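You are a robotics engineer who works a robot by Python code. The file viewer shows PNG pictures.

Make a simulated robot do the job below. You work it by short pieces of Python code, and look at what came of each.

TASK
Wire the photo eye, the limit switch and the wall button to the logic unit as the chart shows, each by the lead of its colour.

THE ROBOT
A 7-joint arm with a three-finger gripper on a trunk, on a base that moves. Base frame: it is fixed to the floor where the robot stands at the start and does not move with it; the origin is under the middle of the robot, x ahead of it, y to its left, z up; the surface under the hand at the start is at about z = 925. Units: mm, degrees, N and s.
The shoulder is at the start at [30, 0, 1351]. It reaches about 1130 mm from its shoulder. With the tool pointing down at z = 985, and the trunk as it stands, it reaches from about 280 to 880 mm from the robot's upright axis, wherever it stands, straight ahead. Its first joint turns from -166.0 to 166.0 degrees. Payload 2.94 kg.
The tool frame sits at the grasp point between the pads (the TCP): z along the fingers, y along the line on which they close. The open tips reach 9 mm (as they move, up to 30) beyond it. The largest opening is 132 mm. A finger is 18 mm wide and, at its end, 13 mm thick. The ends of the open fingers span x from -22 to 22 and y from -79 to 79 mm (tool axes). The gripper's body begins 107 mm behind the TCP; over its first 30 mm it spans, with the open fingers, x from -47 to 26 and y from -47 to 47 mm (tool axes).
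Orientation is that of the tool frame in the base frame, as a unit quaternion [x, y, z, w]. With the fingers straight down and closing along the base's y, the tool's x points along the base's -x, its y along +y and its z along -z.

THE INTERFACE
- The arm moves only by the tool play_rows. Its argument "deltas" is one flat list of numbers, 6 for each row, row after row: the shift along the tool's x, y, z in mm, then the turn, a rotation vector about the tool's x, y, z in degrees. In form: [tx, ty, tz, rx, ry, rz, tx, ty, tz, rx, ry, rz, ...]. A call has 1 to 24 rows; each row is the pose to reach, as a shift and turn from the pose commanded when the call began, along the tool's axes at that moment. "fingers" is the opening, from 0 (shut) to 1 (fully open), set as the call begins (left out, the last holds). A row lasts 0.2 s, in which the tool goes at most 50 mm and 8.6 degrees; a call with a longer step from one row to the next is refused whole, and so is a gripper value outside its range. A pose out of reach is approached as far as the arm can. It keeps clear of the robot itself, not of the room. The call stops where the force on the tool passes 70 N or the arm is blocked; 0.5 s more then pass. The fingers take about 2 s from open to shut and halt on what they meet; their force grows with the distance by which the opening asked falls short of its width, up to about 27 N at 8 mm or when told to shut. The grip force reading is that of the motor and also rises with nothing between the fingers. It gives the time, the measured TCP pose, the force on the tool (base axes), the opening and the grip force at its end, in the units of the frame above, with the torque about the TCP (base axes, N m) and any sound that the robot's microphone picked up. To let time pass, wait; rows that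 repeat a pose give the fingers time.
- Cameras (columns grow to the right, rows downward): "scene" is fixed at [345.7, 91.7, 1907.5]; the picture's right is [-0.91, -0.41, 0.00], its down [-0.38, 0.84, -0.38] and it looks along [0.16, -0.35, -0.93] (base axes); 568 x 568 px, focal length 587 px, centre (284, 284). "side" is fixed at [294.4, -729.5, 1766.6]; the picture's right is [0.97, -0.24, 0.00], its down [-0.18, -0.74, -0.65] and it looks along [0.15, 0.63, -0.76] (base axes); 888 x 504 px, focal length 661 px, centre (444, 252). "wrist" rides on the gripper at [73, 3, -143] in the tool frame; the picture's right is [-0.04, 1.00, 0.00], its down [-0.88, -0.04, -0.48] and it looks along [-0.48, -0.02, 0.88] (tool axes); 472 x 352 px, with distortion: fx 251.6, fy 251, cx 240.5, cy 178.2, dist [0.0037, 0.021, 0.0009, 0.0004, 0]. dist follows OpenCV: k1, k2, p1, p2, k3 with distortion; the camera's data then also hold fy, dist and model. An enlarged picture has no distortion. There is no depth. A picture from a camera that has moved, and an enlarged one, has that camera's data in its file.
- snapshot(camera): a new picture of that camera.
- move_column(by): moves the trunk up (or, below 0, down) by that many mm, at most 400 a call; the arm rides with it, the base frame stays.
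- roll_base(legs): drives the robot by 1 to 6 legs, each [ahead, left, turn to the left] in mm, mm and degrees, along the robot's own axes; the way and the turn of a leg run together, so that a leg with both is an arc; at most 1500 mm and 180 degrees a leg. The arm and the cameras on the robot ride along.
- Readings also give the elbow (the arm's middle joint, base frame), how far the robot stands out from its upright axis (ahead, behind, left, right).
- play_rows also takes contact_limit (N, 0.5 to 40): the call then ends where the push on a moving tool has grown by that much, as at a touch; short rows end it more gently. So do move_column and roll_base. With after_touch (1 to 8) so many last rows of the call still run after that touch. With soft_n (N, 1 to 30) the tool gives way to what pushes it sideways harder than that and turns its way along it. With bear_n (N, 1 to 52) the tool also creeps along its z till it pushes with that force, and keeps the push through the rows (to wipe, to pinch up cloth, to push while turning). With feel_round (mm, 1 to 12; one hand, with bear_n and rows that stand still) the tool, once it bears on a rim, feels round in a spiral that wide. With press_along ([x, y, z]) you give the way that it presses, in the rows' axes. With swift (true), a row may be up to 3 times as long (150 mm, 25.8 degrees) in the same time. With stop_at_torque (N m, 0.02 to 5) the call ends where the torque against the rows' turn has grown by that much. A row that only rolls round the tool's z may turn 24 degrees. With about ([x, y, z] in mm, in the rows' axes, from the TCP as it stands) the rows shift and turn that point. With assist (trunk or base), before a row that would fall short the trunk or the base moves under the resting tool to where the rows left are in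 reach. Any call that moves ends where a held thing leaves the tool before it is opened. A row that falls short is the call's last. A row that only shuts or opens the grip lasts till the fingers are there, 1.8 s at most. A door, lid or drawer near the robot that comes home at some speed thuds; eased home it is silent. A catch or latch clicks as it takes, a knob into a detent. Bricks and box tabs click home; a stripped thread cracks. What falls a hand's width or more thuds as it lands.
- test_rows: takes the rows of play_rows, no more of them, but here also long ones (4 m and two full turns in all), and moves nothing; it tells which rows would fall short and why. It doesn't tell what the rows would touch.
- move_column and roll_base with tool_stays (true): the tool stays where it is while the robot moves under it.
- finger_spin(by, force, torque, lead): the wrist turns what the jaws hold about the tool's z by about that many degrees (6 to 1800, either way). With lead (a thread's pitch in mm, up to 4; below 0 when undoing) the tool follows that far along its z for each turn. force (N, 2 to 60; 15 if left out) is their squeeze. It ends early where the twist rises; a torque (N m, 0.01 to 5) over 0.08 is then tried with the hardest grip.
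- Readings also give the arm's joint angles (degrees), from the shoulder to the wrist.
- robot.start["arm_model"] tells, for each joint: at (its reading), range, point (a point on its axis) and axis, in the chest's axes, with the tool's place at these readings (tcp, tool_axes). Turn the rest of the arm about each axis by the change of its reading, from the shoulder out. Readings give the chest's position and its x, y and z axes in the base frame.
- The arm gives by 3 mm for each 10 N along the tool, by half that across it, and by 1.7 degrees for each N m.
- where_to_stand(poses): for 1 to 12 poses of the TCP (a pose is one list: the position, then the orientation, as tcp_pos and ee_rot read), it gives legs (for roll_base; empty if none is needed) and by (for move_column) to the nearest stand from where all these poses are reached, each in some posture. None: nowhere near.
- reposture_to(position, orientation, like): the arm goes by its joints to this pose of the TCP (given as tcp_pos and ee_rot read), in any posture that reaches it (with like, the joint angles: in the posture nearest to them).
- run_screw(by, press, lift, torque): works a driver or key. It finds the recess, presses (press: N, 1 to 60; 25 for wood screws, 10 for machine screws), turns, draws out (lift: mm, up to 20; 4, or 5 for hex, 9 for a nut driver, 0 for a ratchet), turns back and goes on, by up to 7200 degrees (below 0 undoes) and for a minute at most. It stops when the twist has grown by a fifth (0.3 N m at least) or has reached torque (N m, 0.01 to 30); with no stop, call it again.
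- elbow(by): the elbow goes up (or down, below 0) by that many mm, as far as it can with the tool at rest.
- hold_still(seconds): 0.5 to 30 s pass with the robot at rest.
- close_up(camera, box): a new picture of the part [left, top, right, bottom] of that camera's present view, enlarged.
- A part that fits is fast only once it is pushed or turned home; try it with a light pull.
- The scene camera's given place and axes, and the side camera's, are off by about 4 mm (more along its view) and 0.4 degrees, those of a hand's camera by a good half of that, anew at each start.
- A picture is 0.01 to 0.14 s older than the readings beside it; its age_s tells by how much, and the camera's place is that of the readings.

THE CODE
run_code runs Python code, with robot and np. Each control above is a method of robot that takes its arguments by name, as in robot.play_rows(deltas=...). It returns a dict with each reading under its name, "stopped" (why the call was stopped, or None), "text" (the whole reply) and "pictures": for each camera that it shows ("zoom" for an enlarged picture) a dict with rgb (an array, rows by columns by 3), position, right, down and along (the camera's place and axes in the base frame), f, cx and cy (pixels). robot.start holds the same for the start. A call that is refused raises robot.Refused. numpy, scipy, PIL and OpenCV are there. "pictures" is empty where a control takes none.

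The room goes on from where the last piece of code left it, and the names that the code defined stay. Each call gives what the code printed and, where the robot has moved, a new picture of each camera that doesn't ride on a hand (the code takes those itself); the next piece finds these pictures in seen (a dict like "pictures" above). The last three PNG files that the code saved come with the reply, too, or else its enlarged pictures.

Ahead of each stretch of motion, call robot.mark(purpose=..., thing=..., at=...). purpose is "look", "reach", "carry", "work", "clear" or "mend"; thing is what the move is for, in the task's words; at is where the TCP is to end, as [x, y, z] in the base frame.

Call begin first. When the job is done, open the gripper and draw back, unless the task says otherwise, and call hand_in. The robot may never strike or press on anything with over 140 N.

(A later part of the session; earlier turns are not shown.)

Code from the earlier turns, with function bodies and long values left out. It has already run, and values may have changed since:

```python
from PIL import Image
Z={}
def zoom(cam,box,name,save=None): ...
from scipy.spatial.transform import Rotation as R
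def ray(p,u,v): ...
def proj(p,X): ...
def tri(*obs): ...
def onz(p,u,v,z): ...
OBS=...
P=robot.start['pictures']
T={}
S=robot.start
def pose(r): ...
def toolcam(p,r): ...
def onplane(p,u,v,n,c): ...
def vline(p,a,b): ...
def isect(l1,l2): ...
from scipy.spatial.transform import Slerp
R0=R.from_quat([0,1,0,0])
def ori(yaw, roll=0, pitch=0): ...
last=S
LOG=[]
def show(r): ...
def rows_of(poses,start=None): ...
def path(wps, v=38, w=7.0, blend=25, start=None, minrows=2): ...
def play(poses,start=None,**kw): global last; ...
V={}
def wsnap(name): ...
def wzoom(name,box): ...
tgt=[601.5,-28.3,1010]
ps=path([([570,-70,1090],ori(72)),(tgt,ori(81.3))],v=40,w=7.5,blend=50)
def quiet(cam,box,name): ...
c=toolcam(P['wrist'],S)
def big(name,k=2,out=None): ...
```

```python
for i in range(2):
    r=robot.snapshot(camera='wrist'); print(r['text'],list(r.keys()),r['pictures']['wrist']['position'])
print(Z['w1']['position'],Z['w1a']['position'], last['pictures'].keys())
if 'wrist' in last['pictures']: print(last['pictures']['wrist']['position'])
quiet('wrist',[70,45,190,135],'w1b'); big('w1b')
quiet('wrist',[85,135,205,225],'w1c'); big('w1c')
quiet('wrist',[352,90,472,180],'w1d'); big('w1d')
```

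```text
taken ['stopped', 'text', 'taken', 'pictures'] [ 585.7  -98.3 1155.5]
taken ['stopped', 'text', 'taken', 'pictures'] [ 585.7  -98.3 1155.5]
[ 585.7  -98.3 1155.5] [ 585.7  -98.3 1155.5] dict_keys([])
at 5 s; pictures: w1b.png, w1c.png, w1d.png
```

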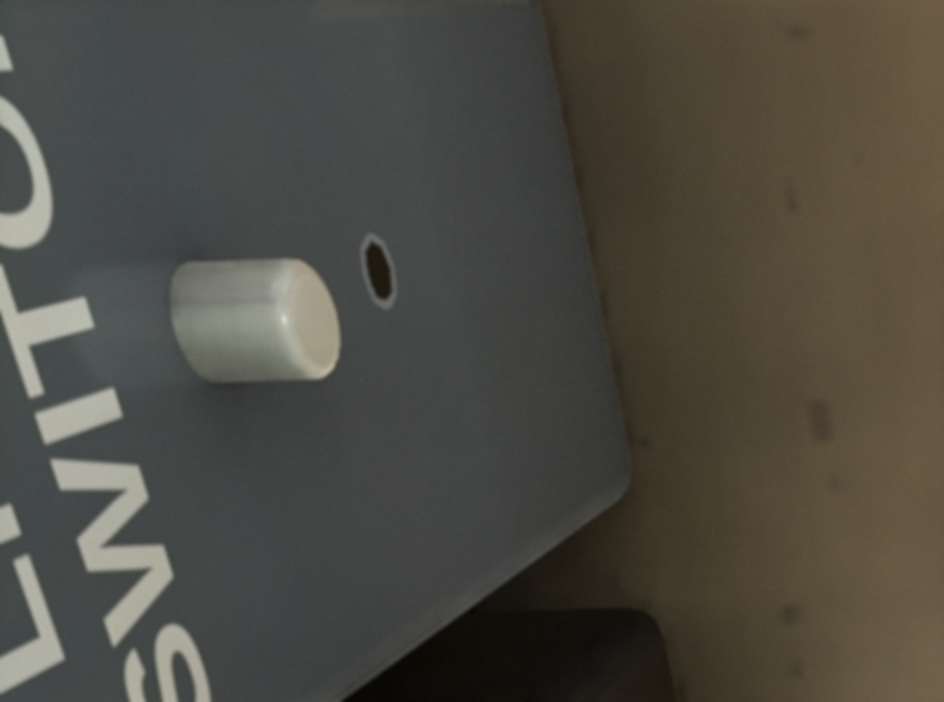

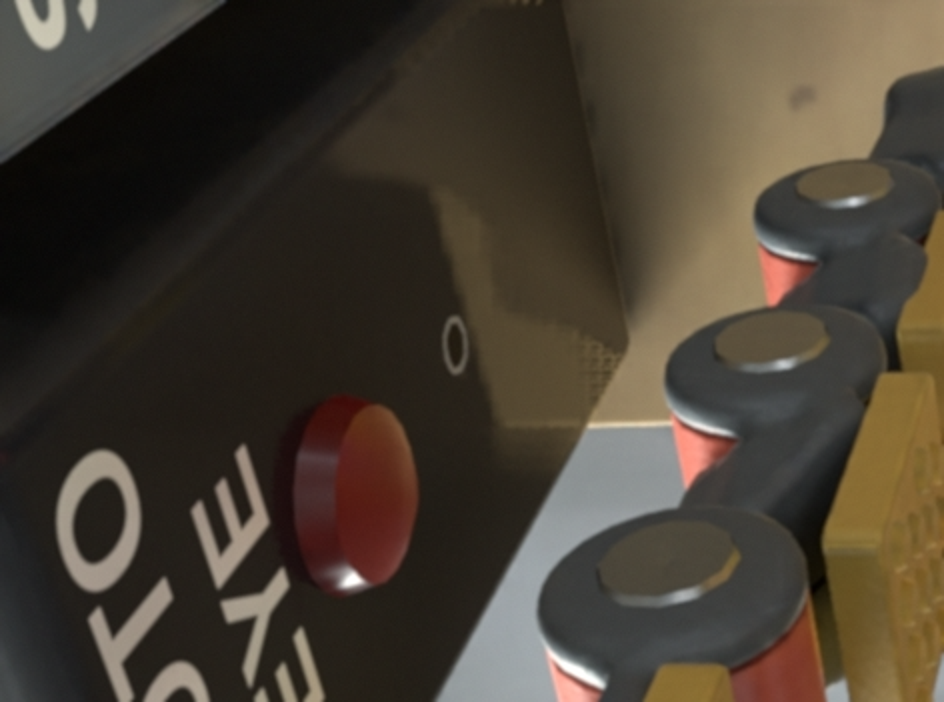

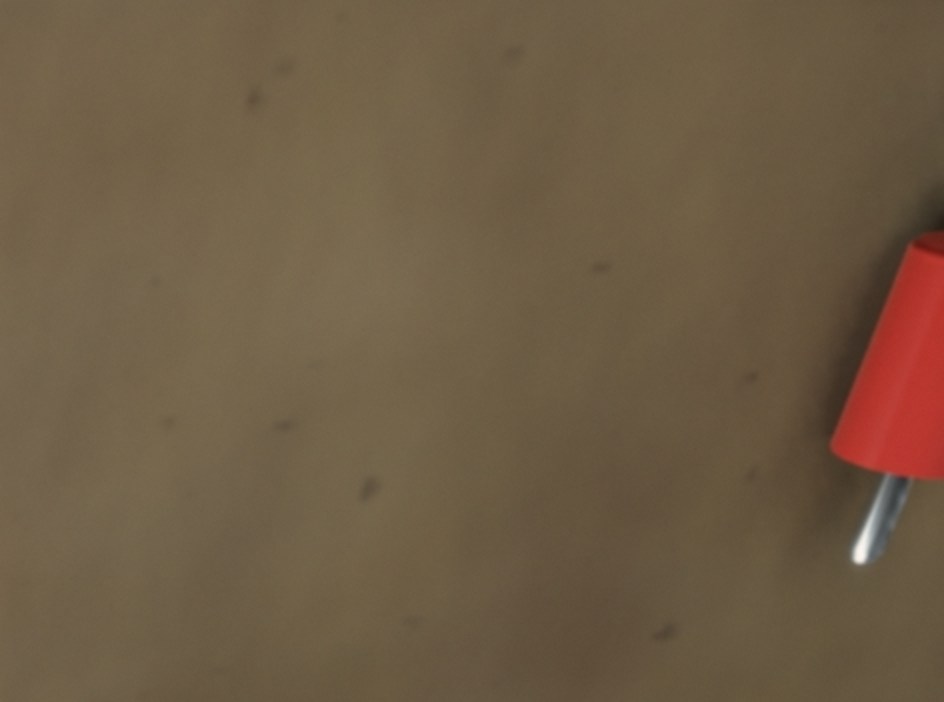

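```python
from scipy.optimize import least_squares
h=lambda n,u,v:(n,(u-.5)/2,(v-.5)/2)
OBS['yL_tip'].append(h('w1a',403,497)); OBS['yL_boot'].append(h('w1a',389,113)); OBS['bL_boot'].append(h('w1a',890,85))
OBS['LS'].append(h('w1b',378.5,270.5)); OBS['PE'].append(h('w1c',455,345))
OBS['rL_tip']=[('s_red_left',216.5,365),h('w1d',861,562)]
OBS['WB']=[('s_wall',256,275.5)]
OBS['h1_1d']=[('d1',539,252),h('w1a',69,416),h('w1c',845,184)]
OBS['h1_1m']=[('d1',553,181),h('w1c',771,339)]
OBS['h1_1p']=[('d1',567,109),h('w1c',668,561)]
OBS['h1_2d']=[('d1',329,300),h('w1a',815,231)]
OBS['h1_2m']=[('d1',334,230),h('w1a',892,361)]
OBS['h1_2tip']=[('d1',366,368),h('w1a',621,150)]
OBS['h1_1tip']=[('d1',483,324),h('w1a',254,304)]
SOCK=['PE','LS','A','B','C','D','WB']
def camid(p):
    if np.allclose(p['position'],P['scene']['position']): return 'scene'
    if np.allclose(p['position'],P['side']['position']): return 'side'
    return tuple(np.round(p['position'],1))
E={}
def fix(p,E_=None):
    E_=E if E_ is None else E_
    k=camid(p); e=E_.get(k,np.zeros(6)).copy()
    if not isinstance(k,str): e=e+E_.get('mount',np.zeros(6))
    M=np.c_[p['right'],p['down'],p['along']]; q=dict(p); q['position']=p['position']+M@e[:3]
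    M2=M@R.from_rotvec(e[3:],degrees=True).as_matrix(); q['right'],q['down'],q['along']=M2.T; return q
def BA(sv=0.4,sr=0.06,verbose=True):
    global E,T,G
    views=sorted({n for o in OBS.values() for n,_,_ in o}); cid={n:camid(Z[n]) for n in views}
    cams=['scene','side','mount']+sorted({c for c in cid.values() if not isinstance(c,str)})
    names=list(OBS)
    def unpack(x): return {c:x[6*i:6*i+6] for i,c in enumerate(cams)},x[-4:]
    def f(x,out=None):
        E_,g=unpack(x); zb,zs,ang,nn=g; nv=np.array([np.cos(np.radians(ang)),np.sin(np.radians(ang)),0])
        C={n:fix(Z[n],E_) for n in views}; res=[]
        for c in cams:
            sg={'scene':[3,3,6,.3,.3,.3],'side':[3,3,6,.3,.3,.3],'mount':[1.6,1.6,3,.17,.17,.17]}.get(c,[sv]*3+[sr]*3); res+=list(E_[c]/sg)
        res.append((zb-925)/2.5)
        for k in names:
            A=[];b=[]
            for n,u,v in OBS[k]:
                o,d=ray(C[n],u,v); e1=np.cross(d,C[n]['down']);e1/=np.linalg.norm(e1);e2=np.cross(d,e1)
                s=0.2 if k in SOCK else (0.8 if 'boot' in k else 0.35)
                if n.startswith('w0'): s*=2
                A+=[e1/s,e2/s];b+=[e1@o/s,e2@o/s]
            if k in SOCK: A+=[np.array([0,0,1])/.1,nv/.15];b+=[zs/.1,nn/.15]
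            elif k.endswith('_tip') or k.endswith('_boot'): A+=[np.array([0,0,1])/.3];b+=[(zb+7)/.3]
            elif k.startswith('spot'): A+=[np.array([0,0,1])/.05];b+=[zb/.05]
            A=np.array(A);b=np.array(b);X=np.linalg.solve(A.T@A,A.T@b); rr=A@X-b; res+=list(rr)
            if out is not None: out[k]=(X,np.abs(rr).max())
        return np.array(res)
    x0=np.r_[np.concatenate([E.get(c,np.zeros(6)) for c in cams]),925,980,-9.2,672]
    sol=least_squares(f,x0,loss='soft_l1',f_scale=2,max_nfev=15); out={}; f(sol.x,out); E,G=unpack(sol.x); T={k:v[0] for k,v in out.items()}
    sd=np.sqrt(np.diag(np.linalg.inv(sol.jac.T@sol.jac)))
    print('zb,zs,ang,n',G,'sd',sd[-4:]); [print(c,E[c]) for c in cams]
    if verbose: [print(k,v[0],round(v[1],1)) for k,v in out.items() if not k.startswith('spot')]
    return out
o=BA()
t,Rr=pose(last)
for k in T:
    if k.startswith('h1') or k.startswith('yL'): print(k,Rr.inv().apply(T[k]-t))
```

```text
zb,zs,ang,n [925.31 979.73  -9.07 675.  ] sd [1.99 1.89 0.15 1.64]
scene [-0.64  0.5   3.37  0.09 -0.24  0.2 ]
side [-0.44  0.9  -2.58  0.1  -0.04  0.09]
mount [-0.02  0.22 -0.25  0.06 -0.03 -0.09]
(np.float64(585.7), np.float64(-98.3), np.float64(1155.5)) [-0.    0.01 -0.    0.01 -0.   -0.01]
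A [ 654.56 -181.78  979.73] 0.2
B [ 647.95 -223.34  979.71] 0.7
C [ 641.25 -265.02  979.73] 0.3
D [ 634.56 -306.63  979.75] 0.8
LS [668.73 -92.49 979.73] 0.8
PE [680.5  -19.21 979.74] 0.6
yL_tip [610.93   8.57 932.27] 0.8
yL_boot [603.16 -40.32 932.31] 0.6
bL_tip [560.13  15.27 932.34] 0.5
bL_boot [546.07 -32.54 932.3 ] 0.5
bR_tip [ 441.01 -386.49  932.27] 0.2
bR_boot [ 454.8  -338.86  932.32] 0.1
yR_tip [ 546.76 -405.37  932.28] 0.4
yR_boot [ 553.89 -356.11  932.28] 0.5
rR_tip [ 330.08 -370.85  932.42] 0.5
rR_boot [ 337.9  -321.74  932.32] 0.1
rL_tip [395.97  42.89 932.33] 0.1
WB [ 620.07 -397.88  979.73] 0.1
h1_1d [ 626.87  -41.68 1012.18] 0.2
h1_1m [ 627.42  -41.92 1038.67] 0.1
h1_1p [ 628.48  -41.22 1063.61] 0.3
h1_2d [ 566.78  -45.88 1012.69] 0.2
h1_2m [ 566.2   -45.7  1038.66] 0.3
h1_2tip [579.32 -46.17 983.58] 0.1
h1_1tip [615.08 -38.41 984.  ] 0.4
yL_tip [-37.99  -5.2   79.09]
yL_boot [11.51 -4.83 79.11]
h1_1d [  9.41 -28.6   -0.73]
h1_1m [  9.6  -29.22 -27.21]
h1_1p [  8.78 -30.2  -52.15]
h1_2d [22.55 30.19 -1.3 ]
h1_2m [ 22.5   30.74 -27.28]
h1_2tip [20.92 17.79 27.82]
h1_1tip [  7.91 -16.41  27.43]
at 5 s; pictures: none, as the robot has not moved
```

```python
t,Rr=pose(last); th=t+Rr.apply([-0.7,0.75,0])
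p=Z['w1']; M=np.c_[p['right'],p['down'],p['along']]; Rc=R.from_matrix(M)
H_t=Rc.inv().apply(th-p['position']); H_R=Rc.inv()*Rr
def hand(p=None):
    p=p or robot.snapshot(camera='wrist')['pictures']['wrist']
    Rc=R.from_matrix(np.c_[p['right'],p['down'],p['along']]); return p['position']+Rc.apply(H_t),Rc*H_R
def incam(p):
    t,Rr=hand(p); return toolcam(fix(p),{'tcp_pos':t,'ee_rot':Rr.as_quat()})
def rel(rows,**kw):
    global last
    r=robot.play_rows(deltas=[float(x) for row in rows for x in (list(row)+[0,0,0])[:6]],**kw); last=r; LOG.append(r); show(r)
    print([l for l in r['text'].split('\n') if not any(l.startswith(k) for k in('time','tcp_pos','ee_rot','ft_force','moment','finger_','elbow','trunk','robot x','stands','chest'))]); print('hand by camera',hand()[0]); return r
print(hand()[0])
rel([[0,-2,8],[0.2,-4.5,22],[0.4,-5.8,36],[0.4,-5.8,46],[0.4,-5.8,52],[0.4,-5.8,55],[0.4,-5.8,56]])
quiet('wrist',[180,115,300,205],'w2a'); big('w2a')
quiet('side',[455,180,603,264],'d2'); big('d2',1)
```

```text
[ 599.36  -27.3  1011.4 ]
t 6.3 tcp [604.8 -29.2 955.4] yaw 81.40 z [0.0013, -0.0015, -1.0] F [-0.7, 0.0, -0.2] M [0.01, -0.02, 0.01] gap 33.5 0.1 stopped None
['joint angles: [2.9, 36.4, 29.9, 88.2, -0.2, 25.1, -84.1]', "joints allow a turn about the tool's z of: [250.0, -80.0]"]
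hand by camera [603.4  -27.8  953.74]
at 6 s; pictures: scene, side, w2a.png, d2.png
```

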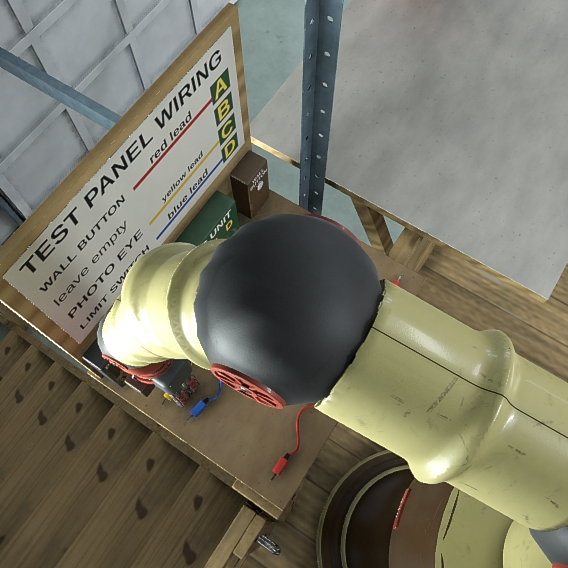

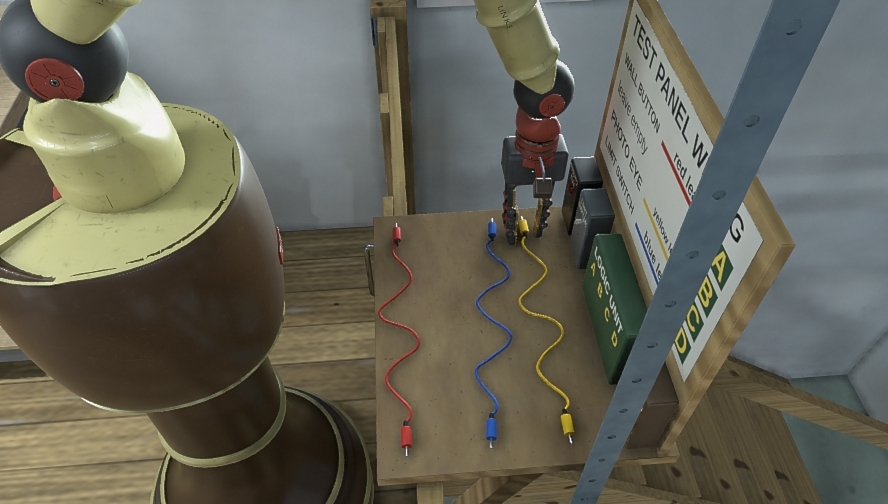

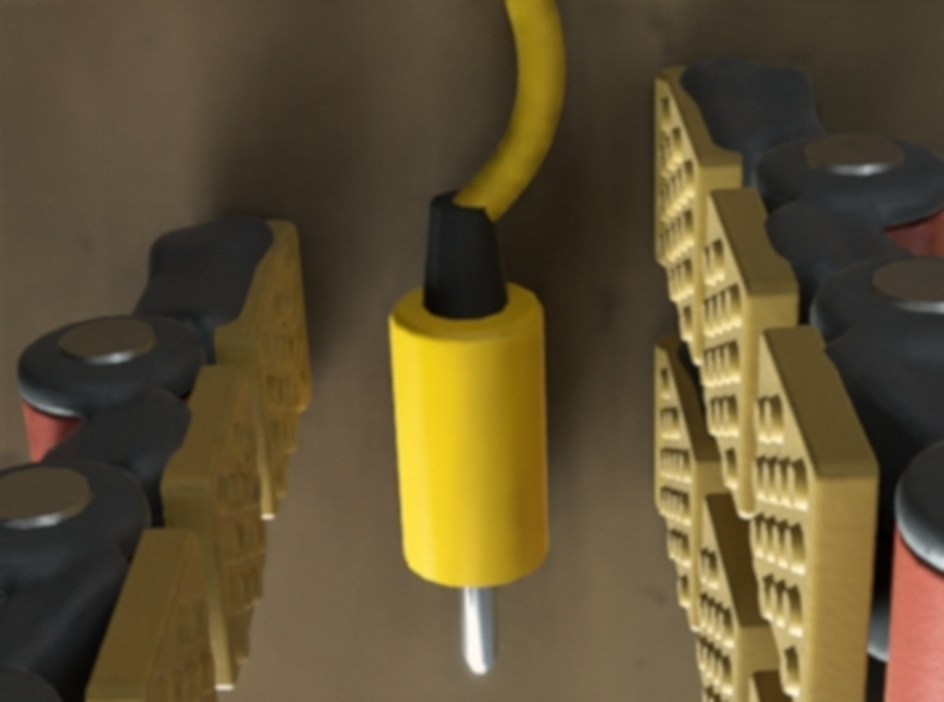

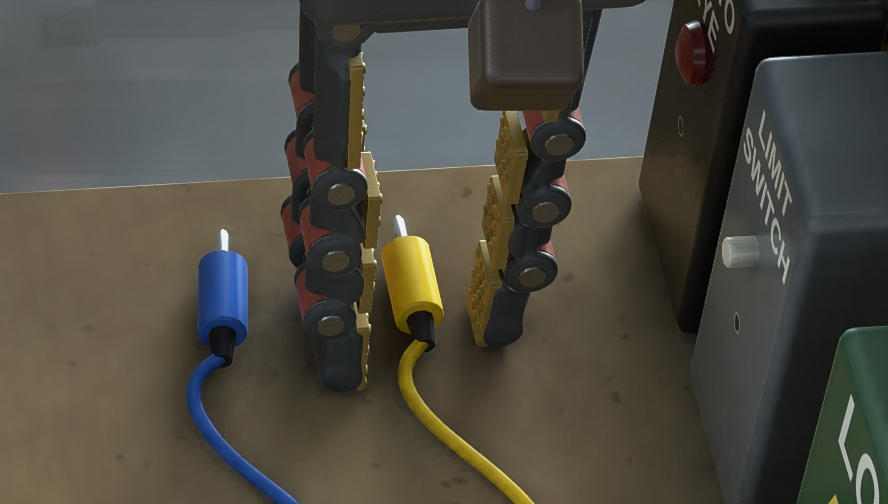

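```python
OBS['yL_tip'].append(h('w2a',479.5,671)); OBS['yL_boot'].append(h('w2a',462,205))
OBS['h2_1d']=[('d2',532,277),h('w2a',107,340)]
OBS['h2_1m']=[('d2',545,211),h('w2a',33,496)]
OBS['h2_2d']=[('d2',330.5,325),h('w2a',854,154)]
OBS['h2_2m']=[('d2',335,260),h('w2a',931,283)]
OBS['h2_2tip']=[('d2',366,386),h('w2a',660,71)]
OBS['h2_1tip']=[('d2',477,344),h('w2a',293,225)]
o=BA(sv=.7,sr=.1,verbose=False)
def handfix(p):
    q=fix(p); q0=fix(p,{'mount':E['mount']}); t,Rr=hand(p)
    D=R.from_matrix(np.c_[q['right'],q['down'],q['along']])*R.from_matrix(np.c_[q0['right'],q0['down'],q0['along']]).inv()
    return q['position']+D.apply(t-q0['position']),D*Rr
for n,hh in(('w1a','h1'),('w2a','h2')):
    t,Rr=handfix(Z[n]); print(t)
    for k in T:
        if k.startswith(hh) or k.startswith('yL'): print(k,Rr.inv().apply(T[k]-t),round(o[k][1],1))
c=incam(Z['w2a']); za=Rr.inv().apply(T['yL_tip']-t)[2]
for uv in [(389,315),(543,307),(403,552),(549,545)]: print(onplane(c,*h('',*uv)[1:],[0,0,1],za))
for uv in [(467,339),(476,586)]: print(onplane(c,*h('',*uv)[1:],[0,0,1],za-7))
for uv in [(660,71),(658,262),(660,341),(658,508),(293,225),(311,404)]: print(onplane(c,*h('',*uv)[1:],[0,0,1],27.5))
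```

```text
zb,zs,ang,n [925.34 979.73  -9.06 674.8 ] sd [1.97 1.89 0.15 1.64]
scene [-0.59  0.57  3.32  0.08 -0.23  0.19]
side [-0.33  0.9  -2.53  0.1  -0.06  0.09]
mount [-0.01  0.21 -0.25  0.07 -0.03 -0.08]
(np.float64(585.7), np.float64(-98.3), np.float64(1155.5)) [ 0.17  0.14  0.04  0.01  0.   -0.03]
(np.float64(589.8), np.float64(-98.7), np.float64(1097.9)) [-0.18 -0.09 -0.05  0.01 -0.01 -0.  ]
[ 599.2   -27.15 1011.42]
yL_tip [-37.29  -5.93  79.07] 0.8
yL_boot [12.24 -5.5  79.11] 0.7
h1_1d [ 10.13 -29.33  -0.69] 0.2
h1_1m [ 10.31 -29.97 -27.15] 0.1
h1_1p [  9.46 -30.97 -52.05] 0.3
h1_2d [23.26 29.46 -1.29] 0.2
h1_2m [ 23.21  30.01 -27.27] 0.2
h1_2tip [21.63 17.07 27.83] 0.1
h1_1tip [  8.63 -17.13  27.45] 0.4
[603.58 -27.98 953.72]
yL_tip [-37.39  -1.55  21.34] 0.8
yL_boot [12.15 -1.15 21.42] 0.7
h2_1d [ 10.2  -29.42  -1.02] 0.0
h2_1m [ 10.67 -29.9  -28.  ] 0.0
h2_2d [23.35 29.32 -1.55] 0.1
h2_2m [ 23.4   29.91 -27.72] 0.2
h2_2tip [22.08 16.98 26.69] 0.1
h2_1tip [  8.81 -17.01  27.22] 0.2
[ 2.05 -8.45 21.34]
[ 2.24  5.68 21.34]
[-23.08  -8.68  21.34]
[-22.9    5.61  21.34]
[ 2.44 -1.25 14.34]
[-23.04  -1.53  14.34]
[21.98 16.85 27.5 ]
[ 3.73 16.7  27.5 ]
[-4.37 16.91 27.5 ]
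[-22.64  16.75  27.5 ]
[  8.86 -17.2   27.5 ]
[ -9.62 -17.05  27.5 ]
at 6 s; pictures: none, as the robot has not moved
```

```python
rel([[-0.3,-1.3,-0.5]]*4,fingers=0)
quiet('wrist',[180,115,300,205],'w3a'); big('w3a')
quiet('side',[455,180,603,264],'d3'); big('d3',1)
```

```text
t 7.3 tcp [606.1 -28.1 956.5] yaw 81.40 z [-0.0002, -0.0028, -1.0] F [-0.6, 0.3, 0.2] M [0.0, 0.0, -0.01] gap 14.3 13.5 stopped None
['mean force: [0.4, -0.09, 0.22]', 'joint angles: [2.9, 36.6, 29.8, 88.0, -0.3, 25.4, -84.0]', "joints allow a turn about the tool's z of: [250.0, -80.0]"]
hand by camera [605.92 -29.07 953.86]
at 7 s; pictures: scene, side, w3a.png, d3.png
```

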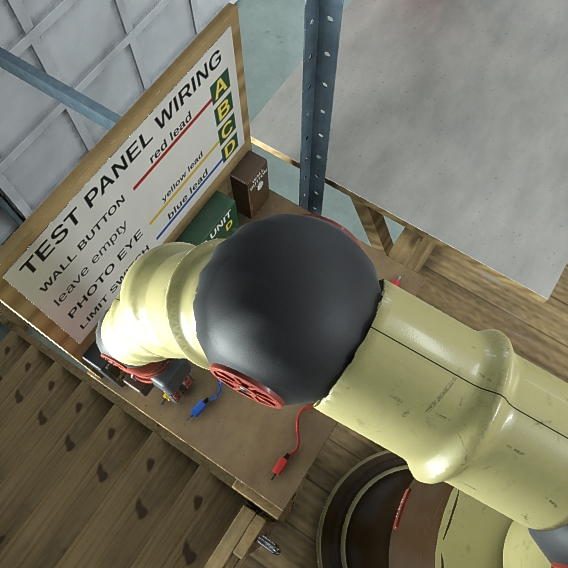

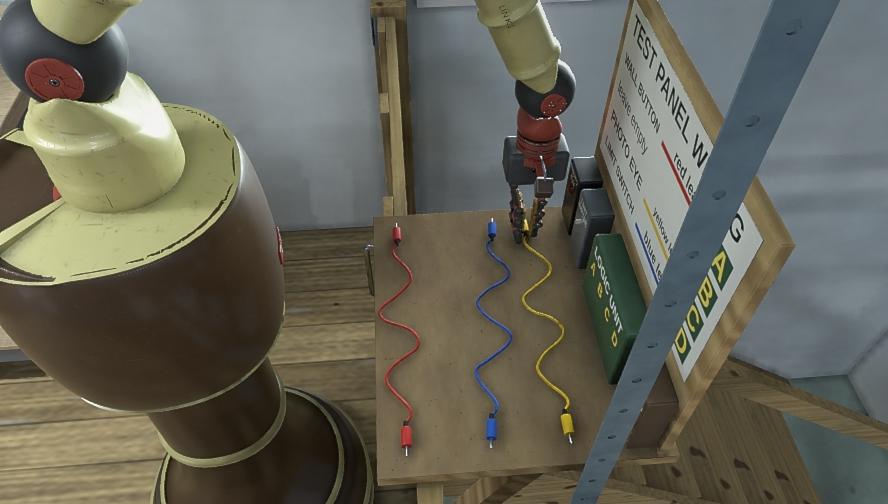

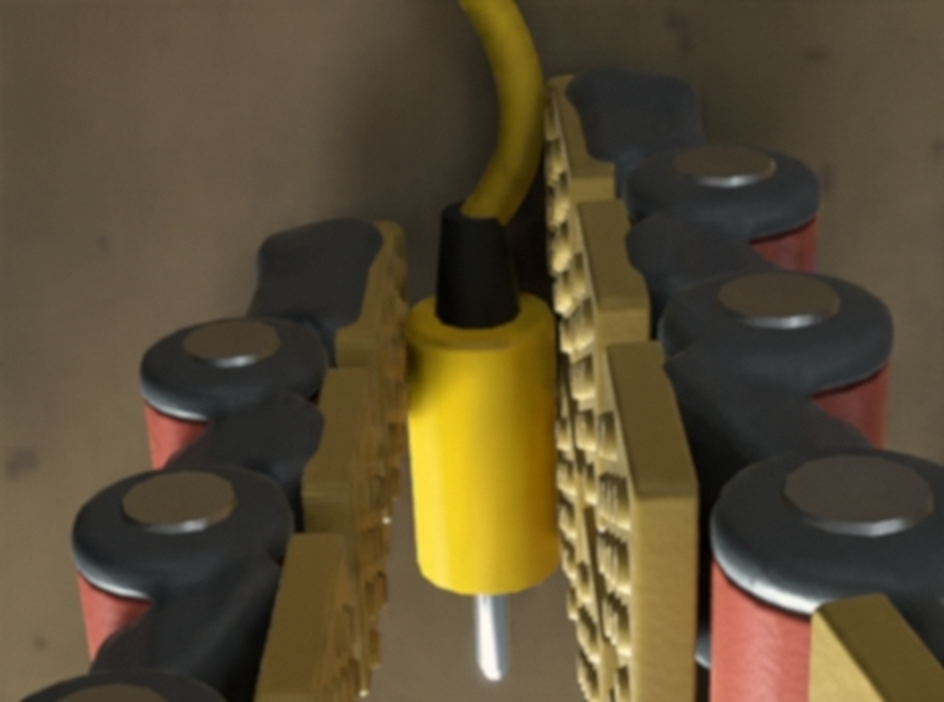

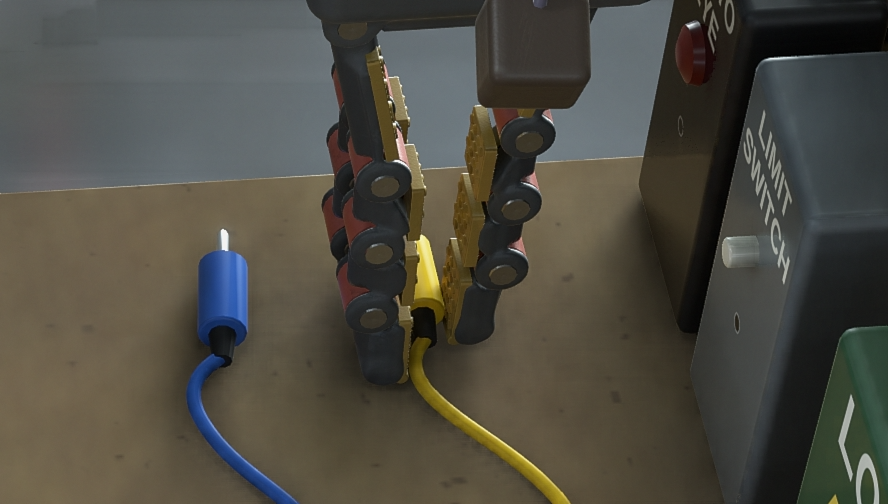

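```python
ANG=G[2]; nv=np.array([np.cos(np.radians(ANG)),np.sin(np.radians(ANG)),0]); tv=np.cross([0,0,1],nv); zv=np.array([0,0,1.])
c=incam(Z['w3a']); tip=onplane(c,*h('',492,679)[1:],[0,0,1],21.9); print(tip)
st=(np.array([605.2,-28.3,954.4]),ori(81.4))
Rg=ori(ANG,12); goal=T['PE']-7*nv-Rg.apply(tip); print(goal)
robot.mark(purpose='carry',thing='yellow lead to the photo eye',at=[float(x) for x in goal])
ps=path([(st[0]+[0,0,25],ori(76)),(goal-14*nv,ori(ANG+8,12)),(goal,Rg)],v=20,w=7.5,blend=12,start=st)
print(len(ps)); r=play(ps,start=st); print(hand()[0])
quiet('wrist',[180,135,300,225],'w4a'); big('w4a')
quiet('side',[490,150,638,234],'d4'); big('d4',1)
quiet('scene',[85,330,180,425],'s4'); big('s4',1)
```

```text
[-38.88  -0.35  21.9 ]
[ 635.77   -7.03 1001.09]
15
t 10.6 tcp [ 636.4   -6.9 1001.9] yaw -9.11 z [-0.0325, -0.207, -0.9778] F [-0.4, -0.6, -0.2] M [0.04, 0.04, -0.01] gap 13.5 26.6 stopped None
['joint angles: [-4.4, 34.2, 31.9, 80.4, -19.4, 37.7, 29.4]', "joints allow a turn about the tool's z of: [140.0, -200.0]"]
[ 636.88   -6.19 1000.22]
at 11 s; pictures: scene, side, w4a.png, d4.png, s4.png
```

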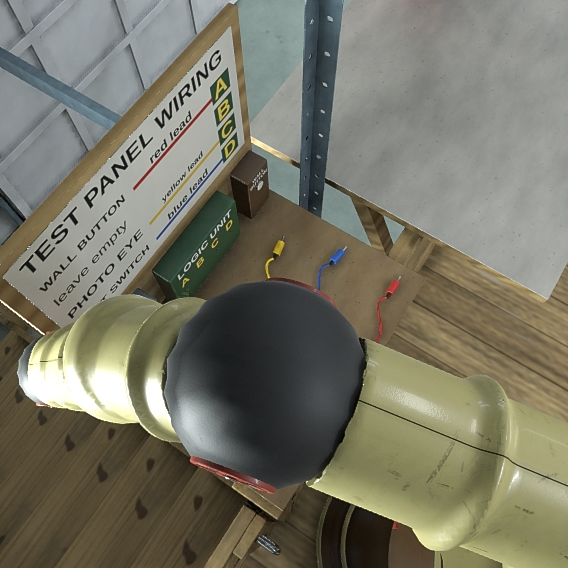

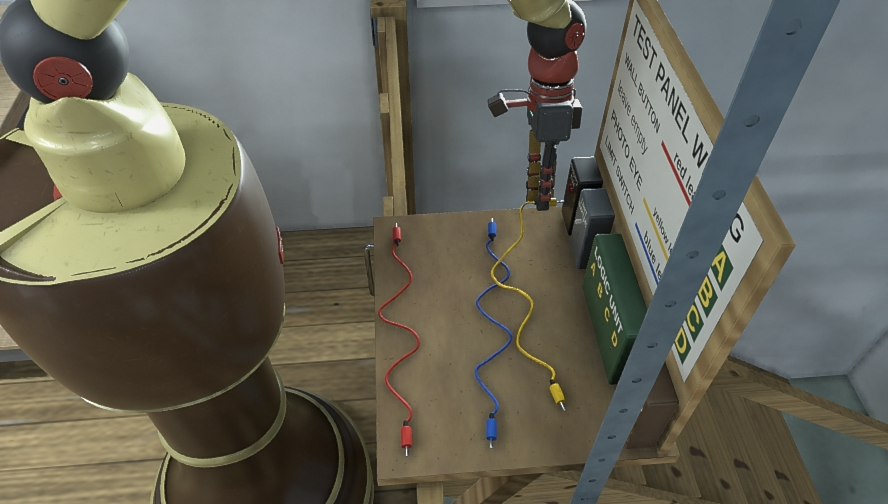

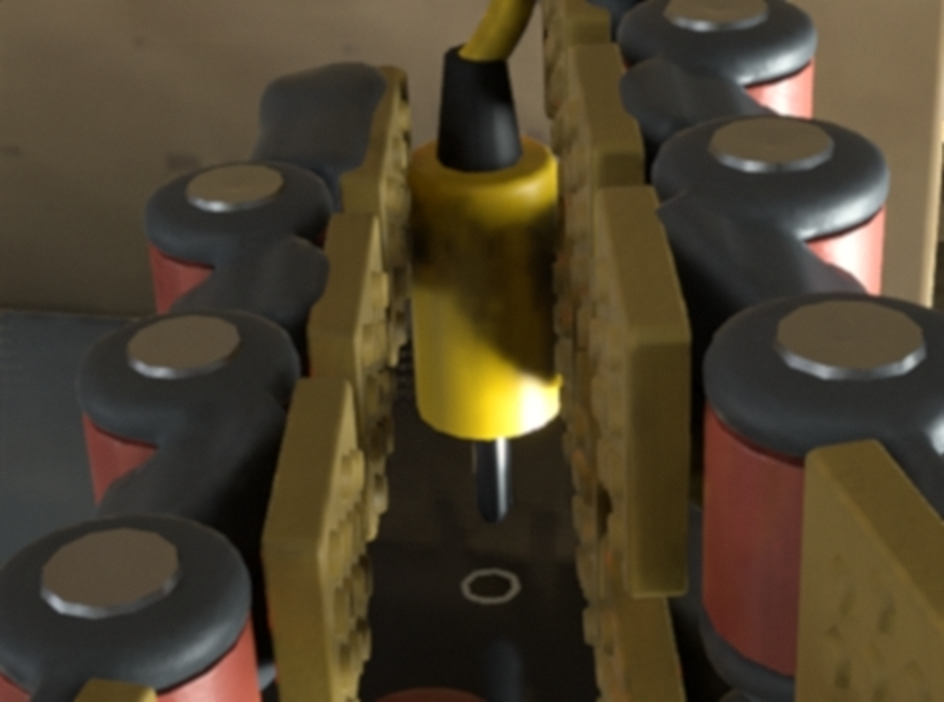

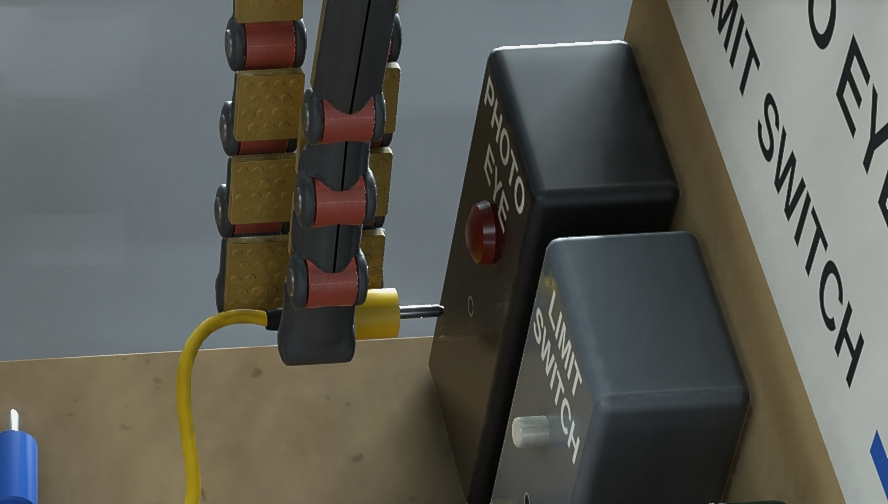

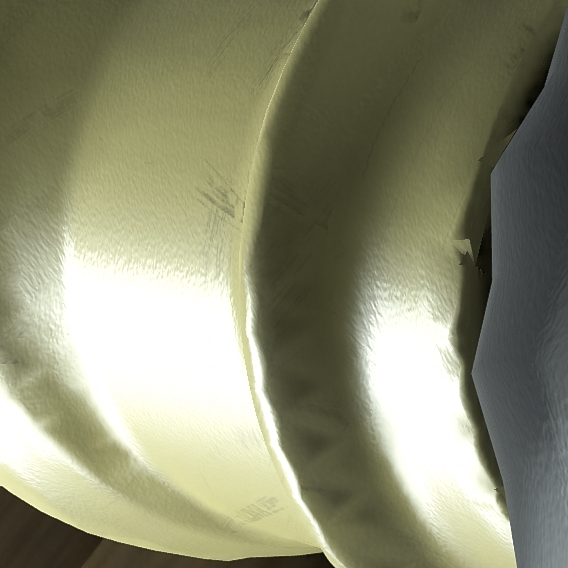

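```python
def ftri(*obs): return tri(*[(fix(Z[n]),u,v) for n,u,v in obs])
def offset(tipobs,sockobs,baseobs=None):
    a,ea=ftri(*tipobs); b,eb=ftri(*sockobs); t,Rr=pose(last); d=b-a
    print('res',ea,eb,'sock',b,'offset n,t,z',np.array([d@nv,d@tv,d[2]]),'tool',Rr.inv().apply(d),'tip in tool',Rr.inv().apply(a-hand()[0]))
    return Rr.inv().apply(d)
d=offset([('d4',444,310.5),h('w4a',494.5,520)],[('d4',471,306.5),h('w4a',490.5,587)])
a,_=ftri(('d4',444,310.5),h('w4a',494.5,520))
print(proj(fix(Z['d4']),[a,a-14*nv,a-50*nv])); print(proj(fix(Z['w4a']),[a,a-14*nv,a-50*nv])*2+.5)
```

```text
res [0.66, 0.66] [0.67, 0.67] sock [681.02 -18.65 979.44] offset n,t,z [ 7.36 -0.42  1.43] tool [-7.36 -0.7  -1.3 ] tip in tool [-38.19  -0.14  22.76]
[[445.71 309.24]
 [396.26 312.18]
 [268.8  319.74]]
[[493.57 513.62]
 [488.26 394.69]
 [472.74  47.69]]
at 11 s; pictures: none, as the robot has not moved
```

```python
t,Rr=pose(last)
robot.mark(purpose='work',thing='yellow lead into the photo eye',at=[float(x) for x in goal+Rg.apply([-21.5,-.6,-1.2])])
rel([[-x,-0.6,-1.2] for x in (2,4,6,8,10,12,14)],contact_limit=6)
quiet('wrist',[180,135,300,225],'w5a'); big('w5a')
quiet('side',[490,150,638,234],'d5'); big('d5',1)
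```

```text
t 12.2 tcp [ 647.7   -8.7 1003.4] yaw -9.14 z [-0.0364, -0.2066, -0.9777] F [-3.5, -1.0, -1.5] M [0.02, 0.14, -0.07] gap 13.5 26.9 stopped None
['joint angles: [-4.2, 35.7, 30.8, 78.4, -18.7, 39.4, 28.1]', "joints allow a turn about the tool's z of: [140.0, -200.0]"]
hand by camera [ 646.59   -8.02 1001.07]
at 12 s; pictures: scene, side, w5a.png, d5.png
```

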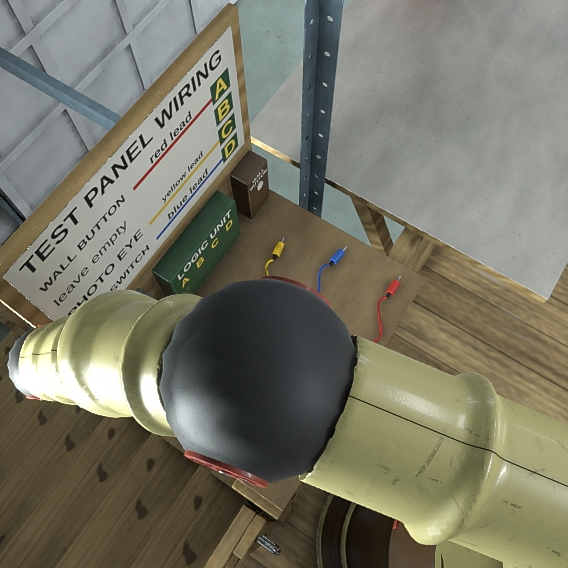

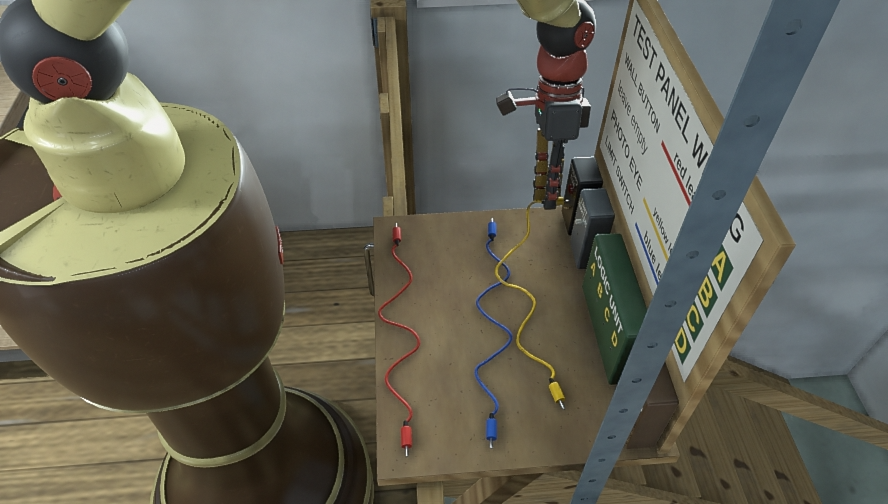

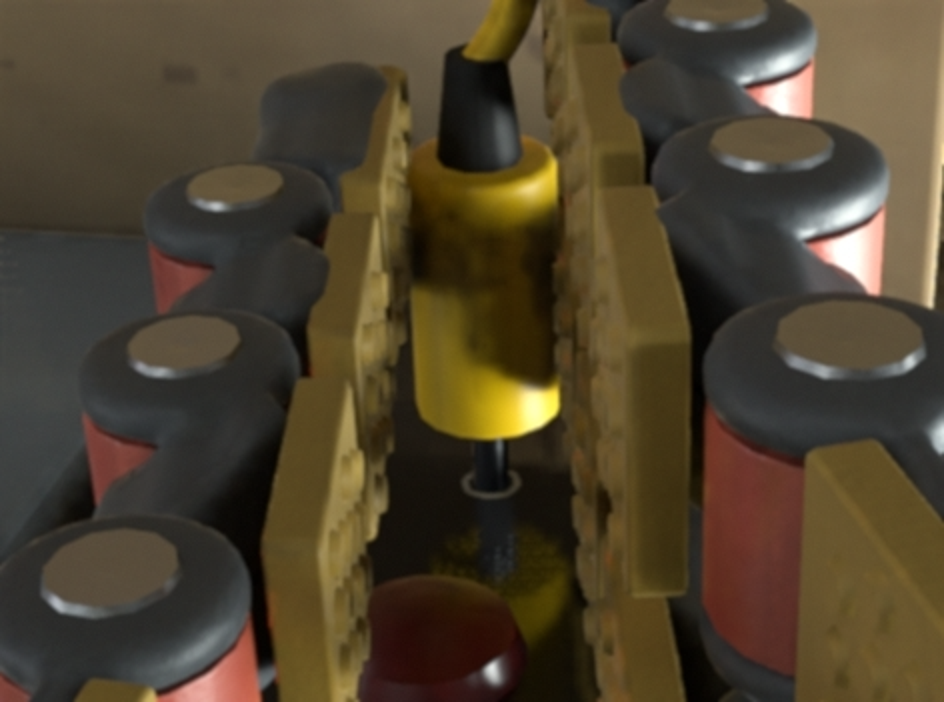

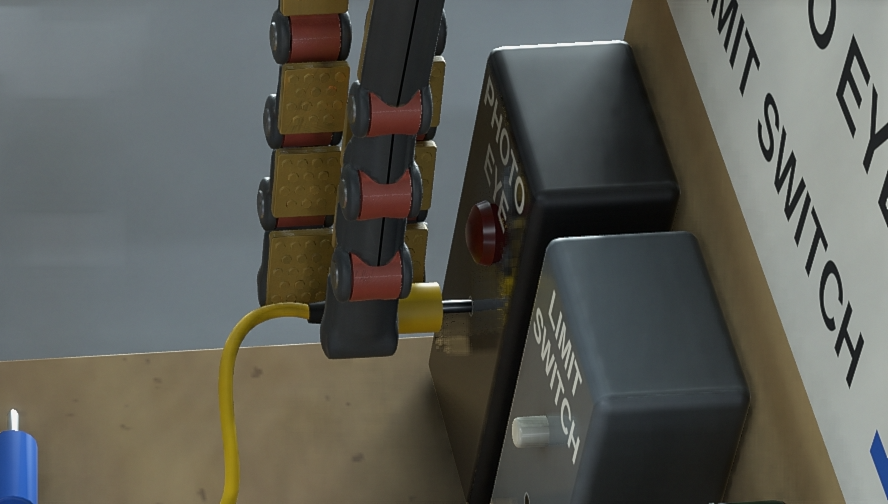

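```python
rel([[-x,0,0.3] for x in (2,4,6,8,9.5,11,12,13)],contact_limit=18)
quiet('wrist',[180,135,300,225],'w6a'); big('w6a')
quiet('side',[490,150,638,234],'d6'); big('d6',1)
```

```text
t 14.1 tcp [ 657.6   -9.8 1003.6] yaw -8.96 z [-0.044, -0.2061, -0.9775] F [-11.6, 3.6, 2.0] M [0.06, 0.21, 0.02] gap 14.0 26.8 stopped None
['joint angles: [-3.8, 37.5, 29.8, 76.4, -18.0, 40.9, 26.8]', "joints allow a turn about the tool's z of: [140.0, -200.0]", 'heard: snap']
hand by camera [ 656.7   -10.15 1003.09]
at 14 s; pictures: scene, side, w6a.png, d6.png
```

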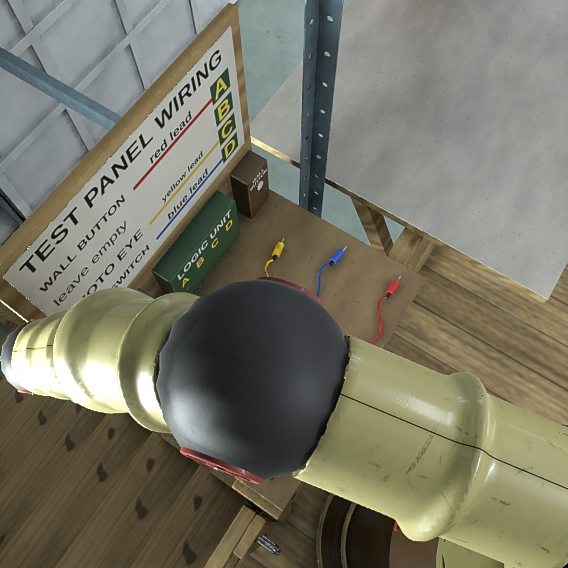

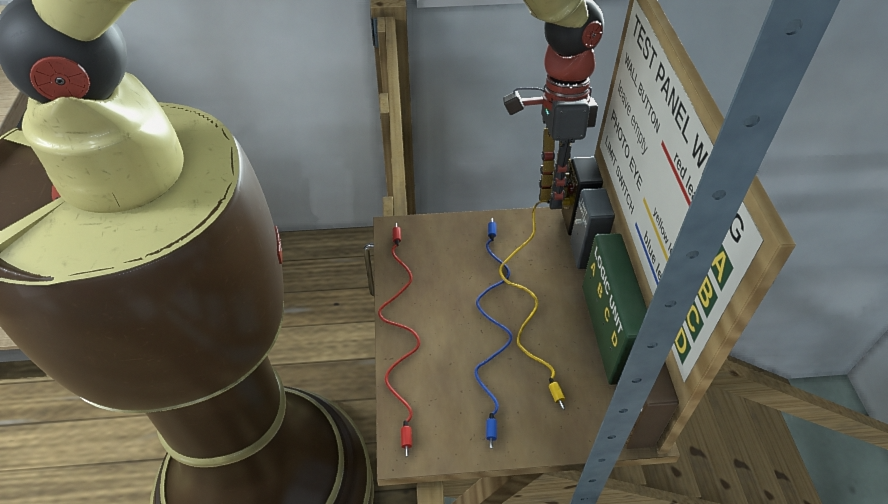

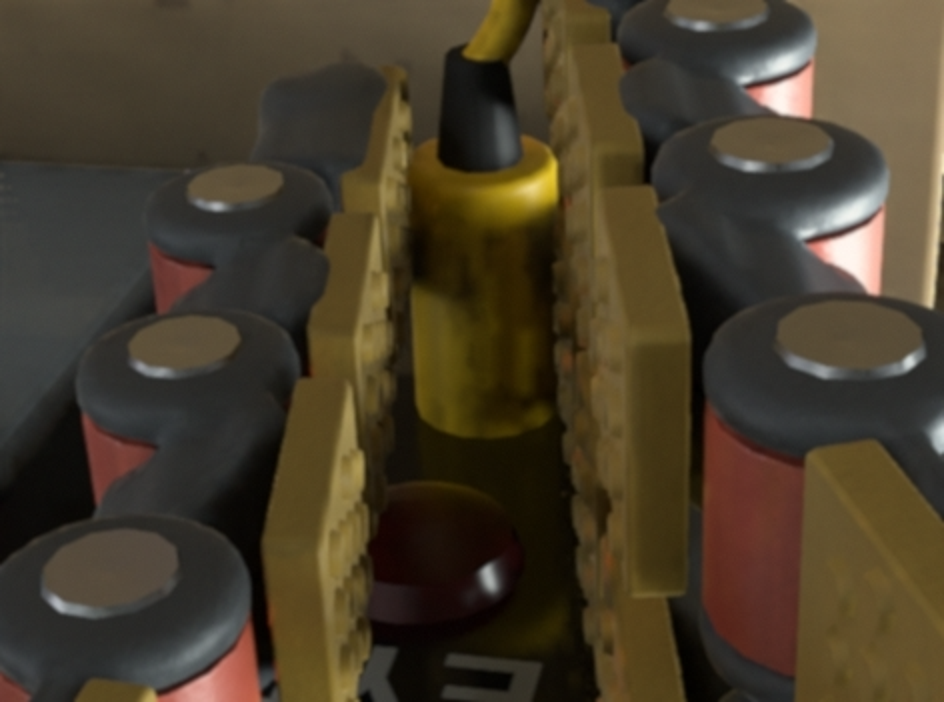

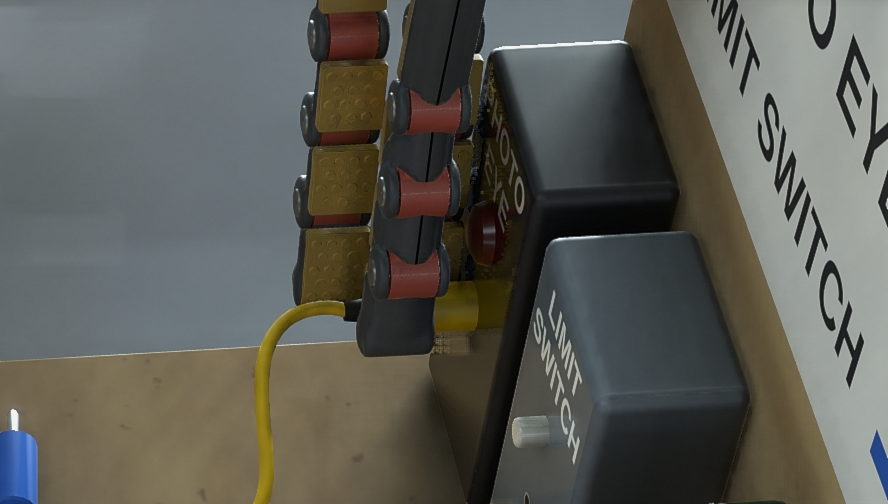

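```python
rel([[2.2,0,0],[4.0,0,0],[4.0,0,0]])
quiet('side',[490,150,638,234],'d7'); big('d7',1)
quiet('side',[480,350,628,434],'d7y'); big('d7y',1)
quiet('scene',[230,200,325,295],'s7y'); big('s7y',1)
```

```text
t 14.8 tcp [ 657.5   -9.8 1003.2] yaw -9.15 z [-0.0384, -0.2065, -0.9777] F [-7.1, 2.1, 2.3] M [0.04, 0.07, 0.04] gap 14.0 26.5 stopped None
['joint angles: [-3.9, 37.1, 30.1, 76.8, -18.3, 40.2, 27.3]', "joints allow a turn about the tool's z of: [140.0, -200.0]"]
hand by camera [ 656.29   -9.89 1000.36]
at 15 s; pictures: scene, side, d7.png, d7y.png, s7y.png
```

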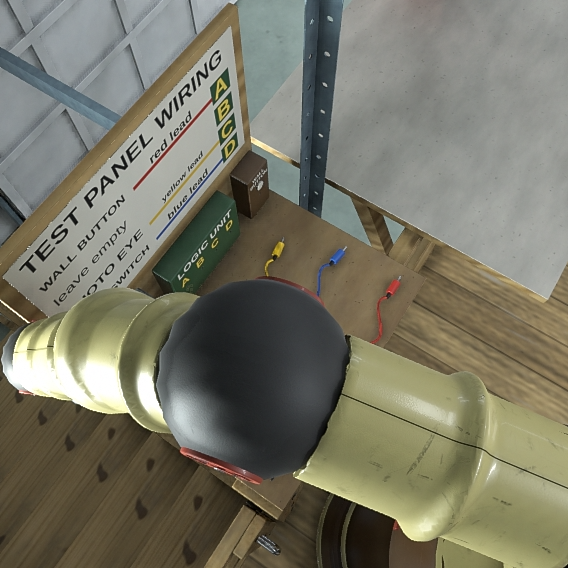

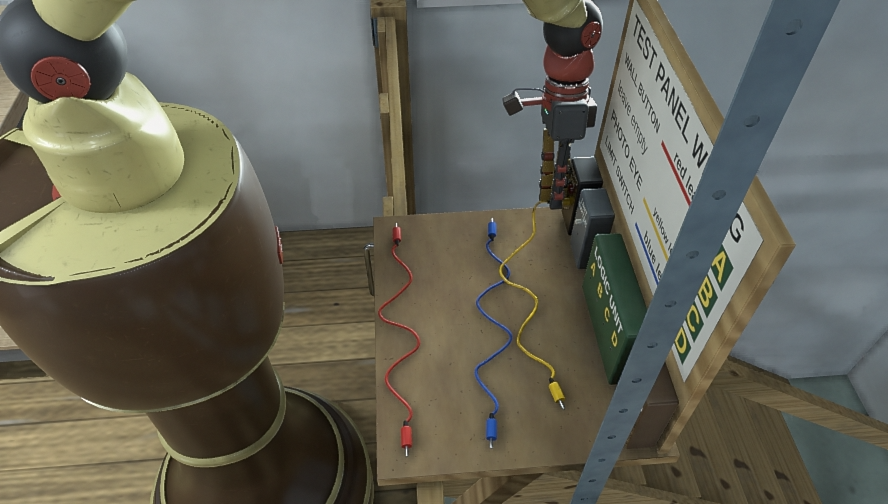

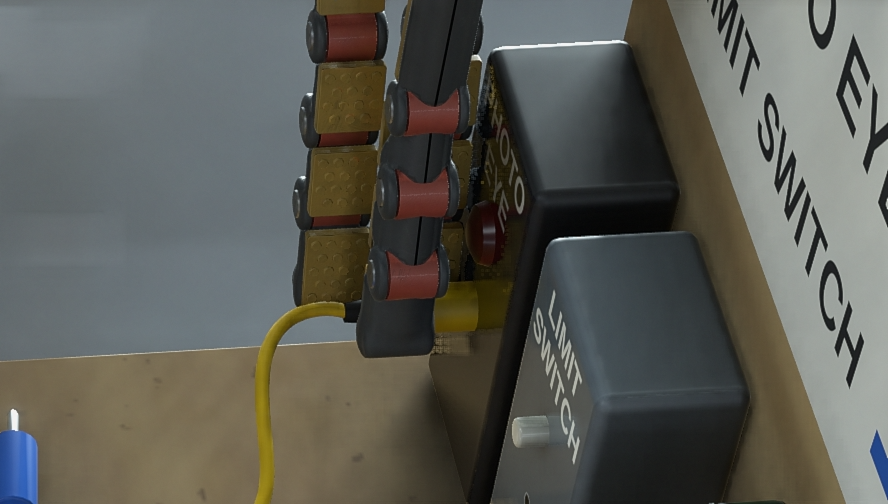

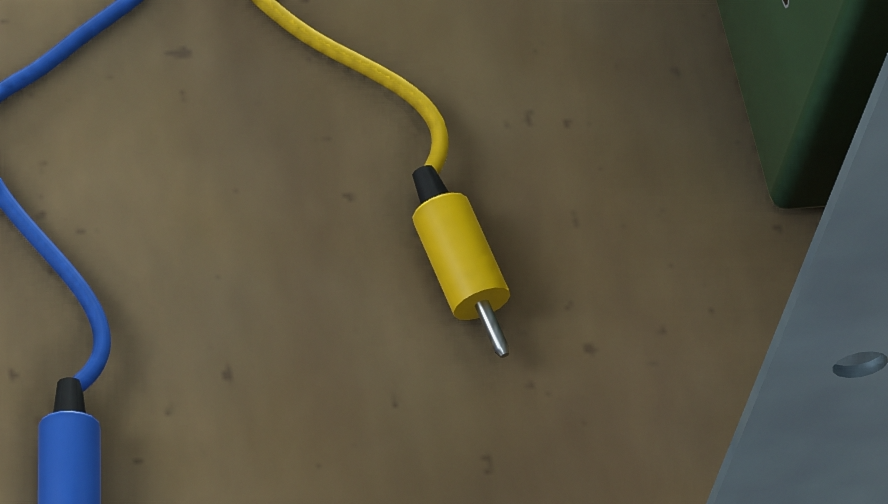

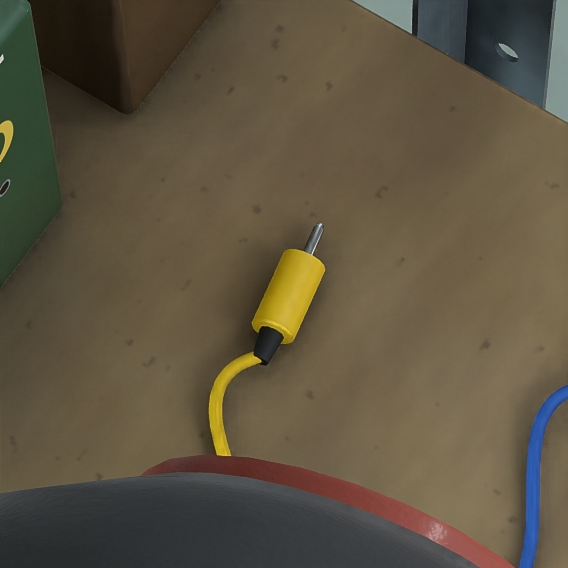

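```python
rel([[1.5,0,0],[3,0,0],[4,0,0],[5,0,0]],contact_limit=11)
quiet('side',[490,150,638,234],'d8'); big('d8',1)
a,e=ftri(('d7y',503.5,355),('s7y',321,224.5)); b,e2=ftri(('d7y',423,171),('s7y',263,358)); print(a,e,b,e2,np.degrees(np.arctan2(*(a-b)[1::-1])))
```

```text
t 15.8 tcp [ 657.6  -10.3 1001.8] yaw -8.86 z [-0.03, -0.207, -0.9779] F [5.8, -3.1, -4.4] M [-0.01, -0.02, 0.03] gap 14.0 26.6 stopped None
['joint angles: [-4.0, 36.2, 30.5, 77.6, -18.7, 39.4, 27.9]', "joints allow a turn about the tool's z of: [140.0, -200.0]"]
hand by camera [ 656.31  -10.87 1002.55]
[ 554.01 -355.59  932.05] [0.09, 0.09] [ 551.51 -306.49  933.21] [0.22, 0.22] -87.07935438338458
at 16 s; pictures: scene, side, d8.png
```

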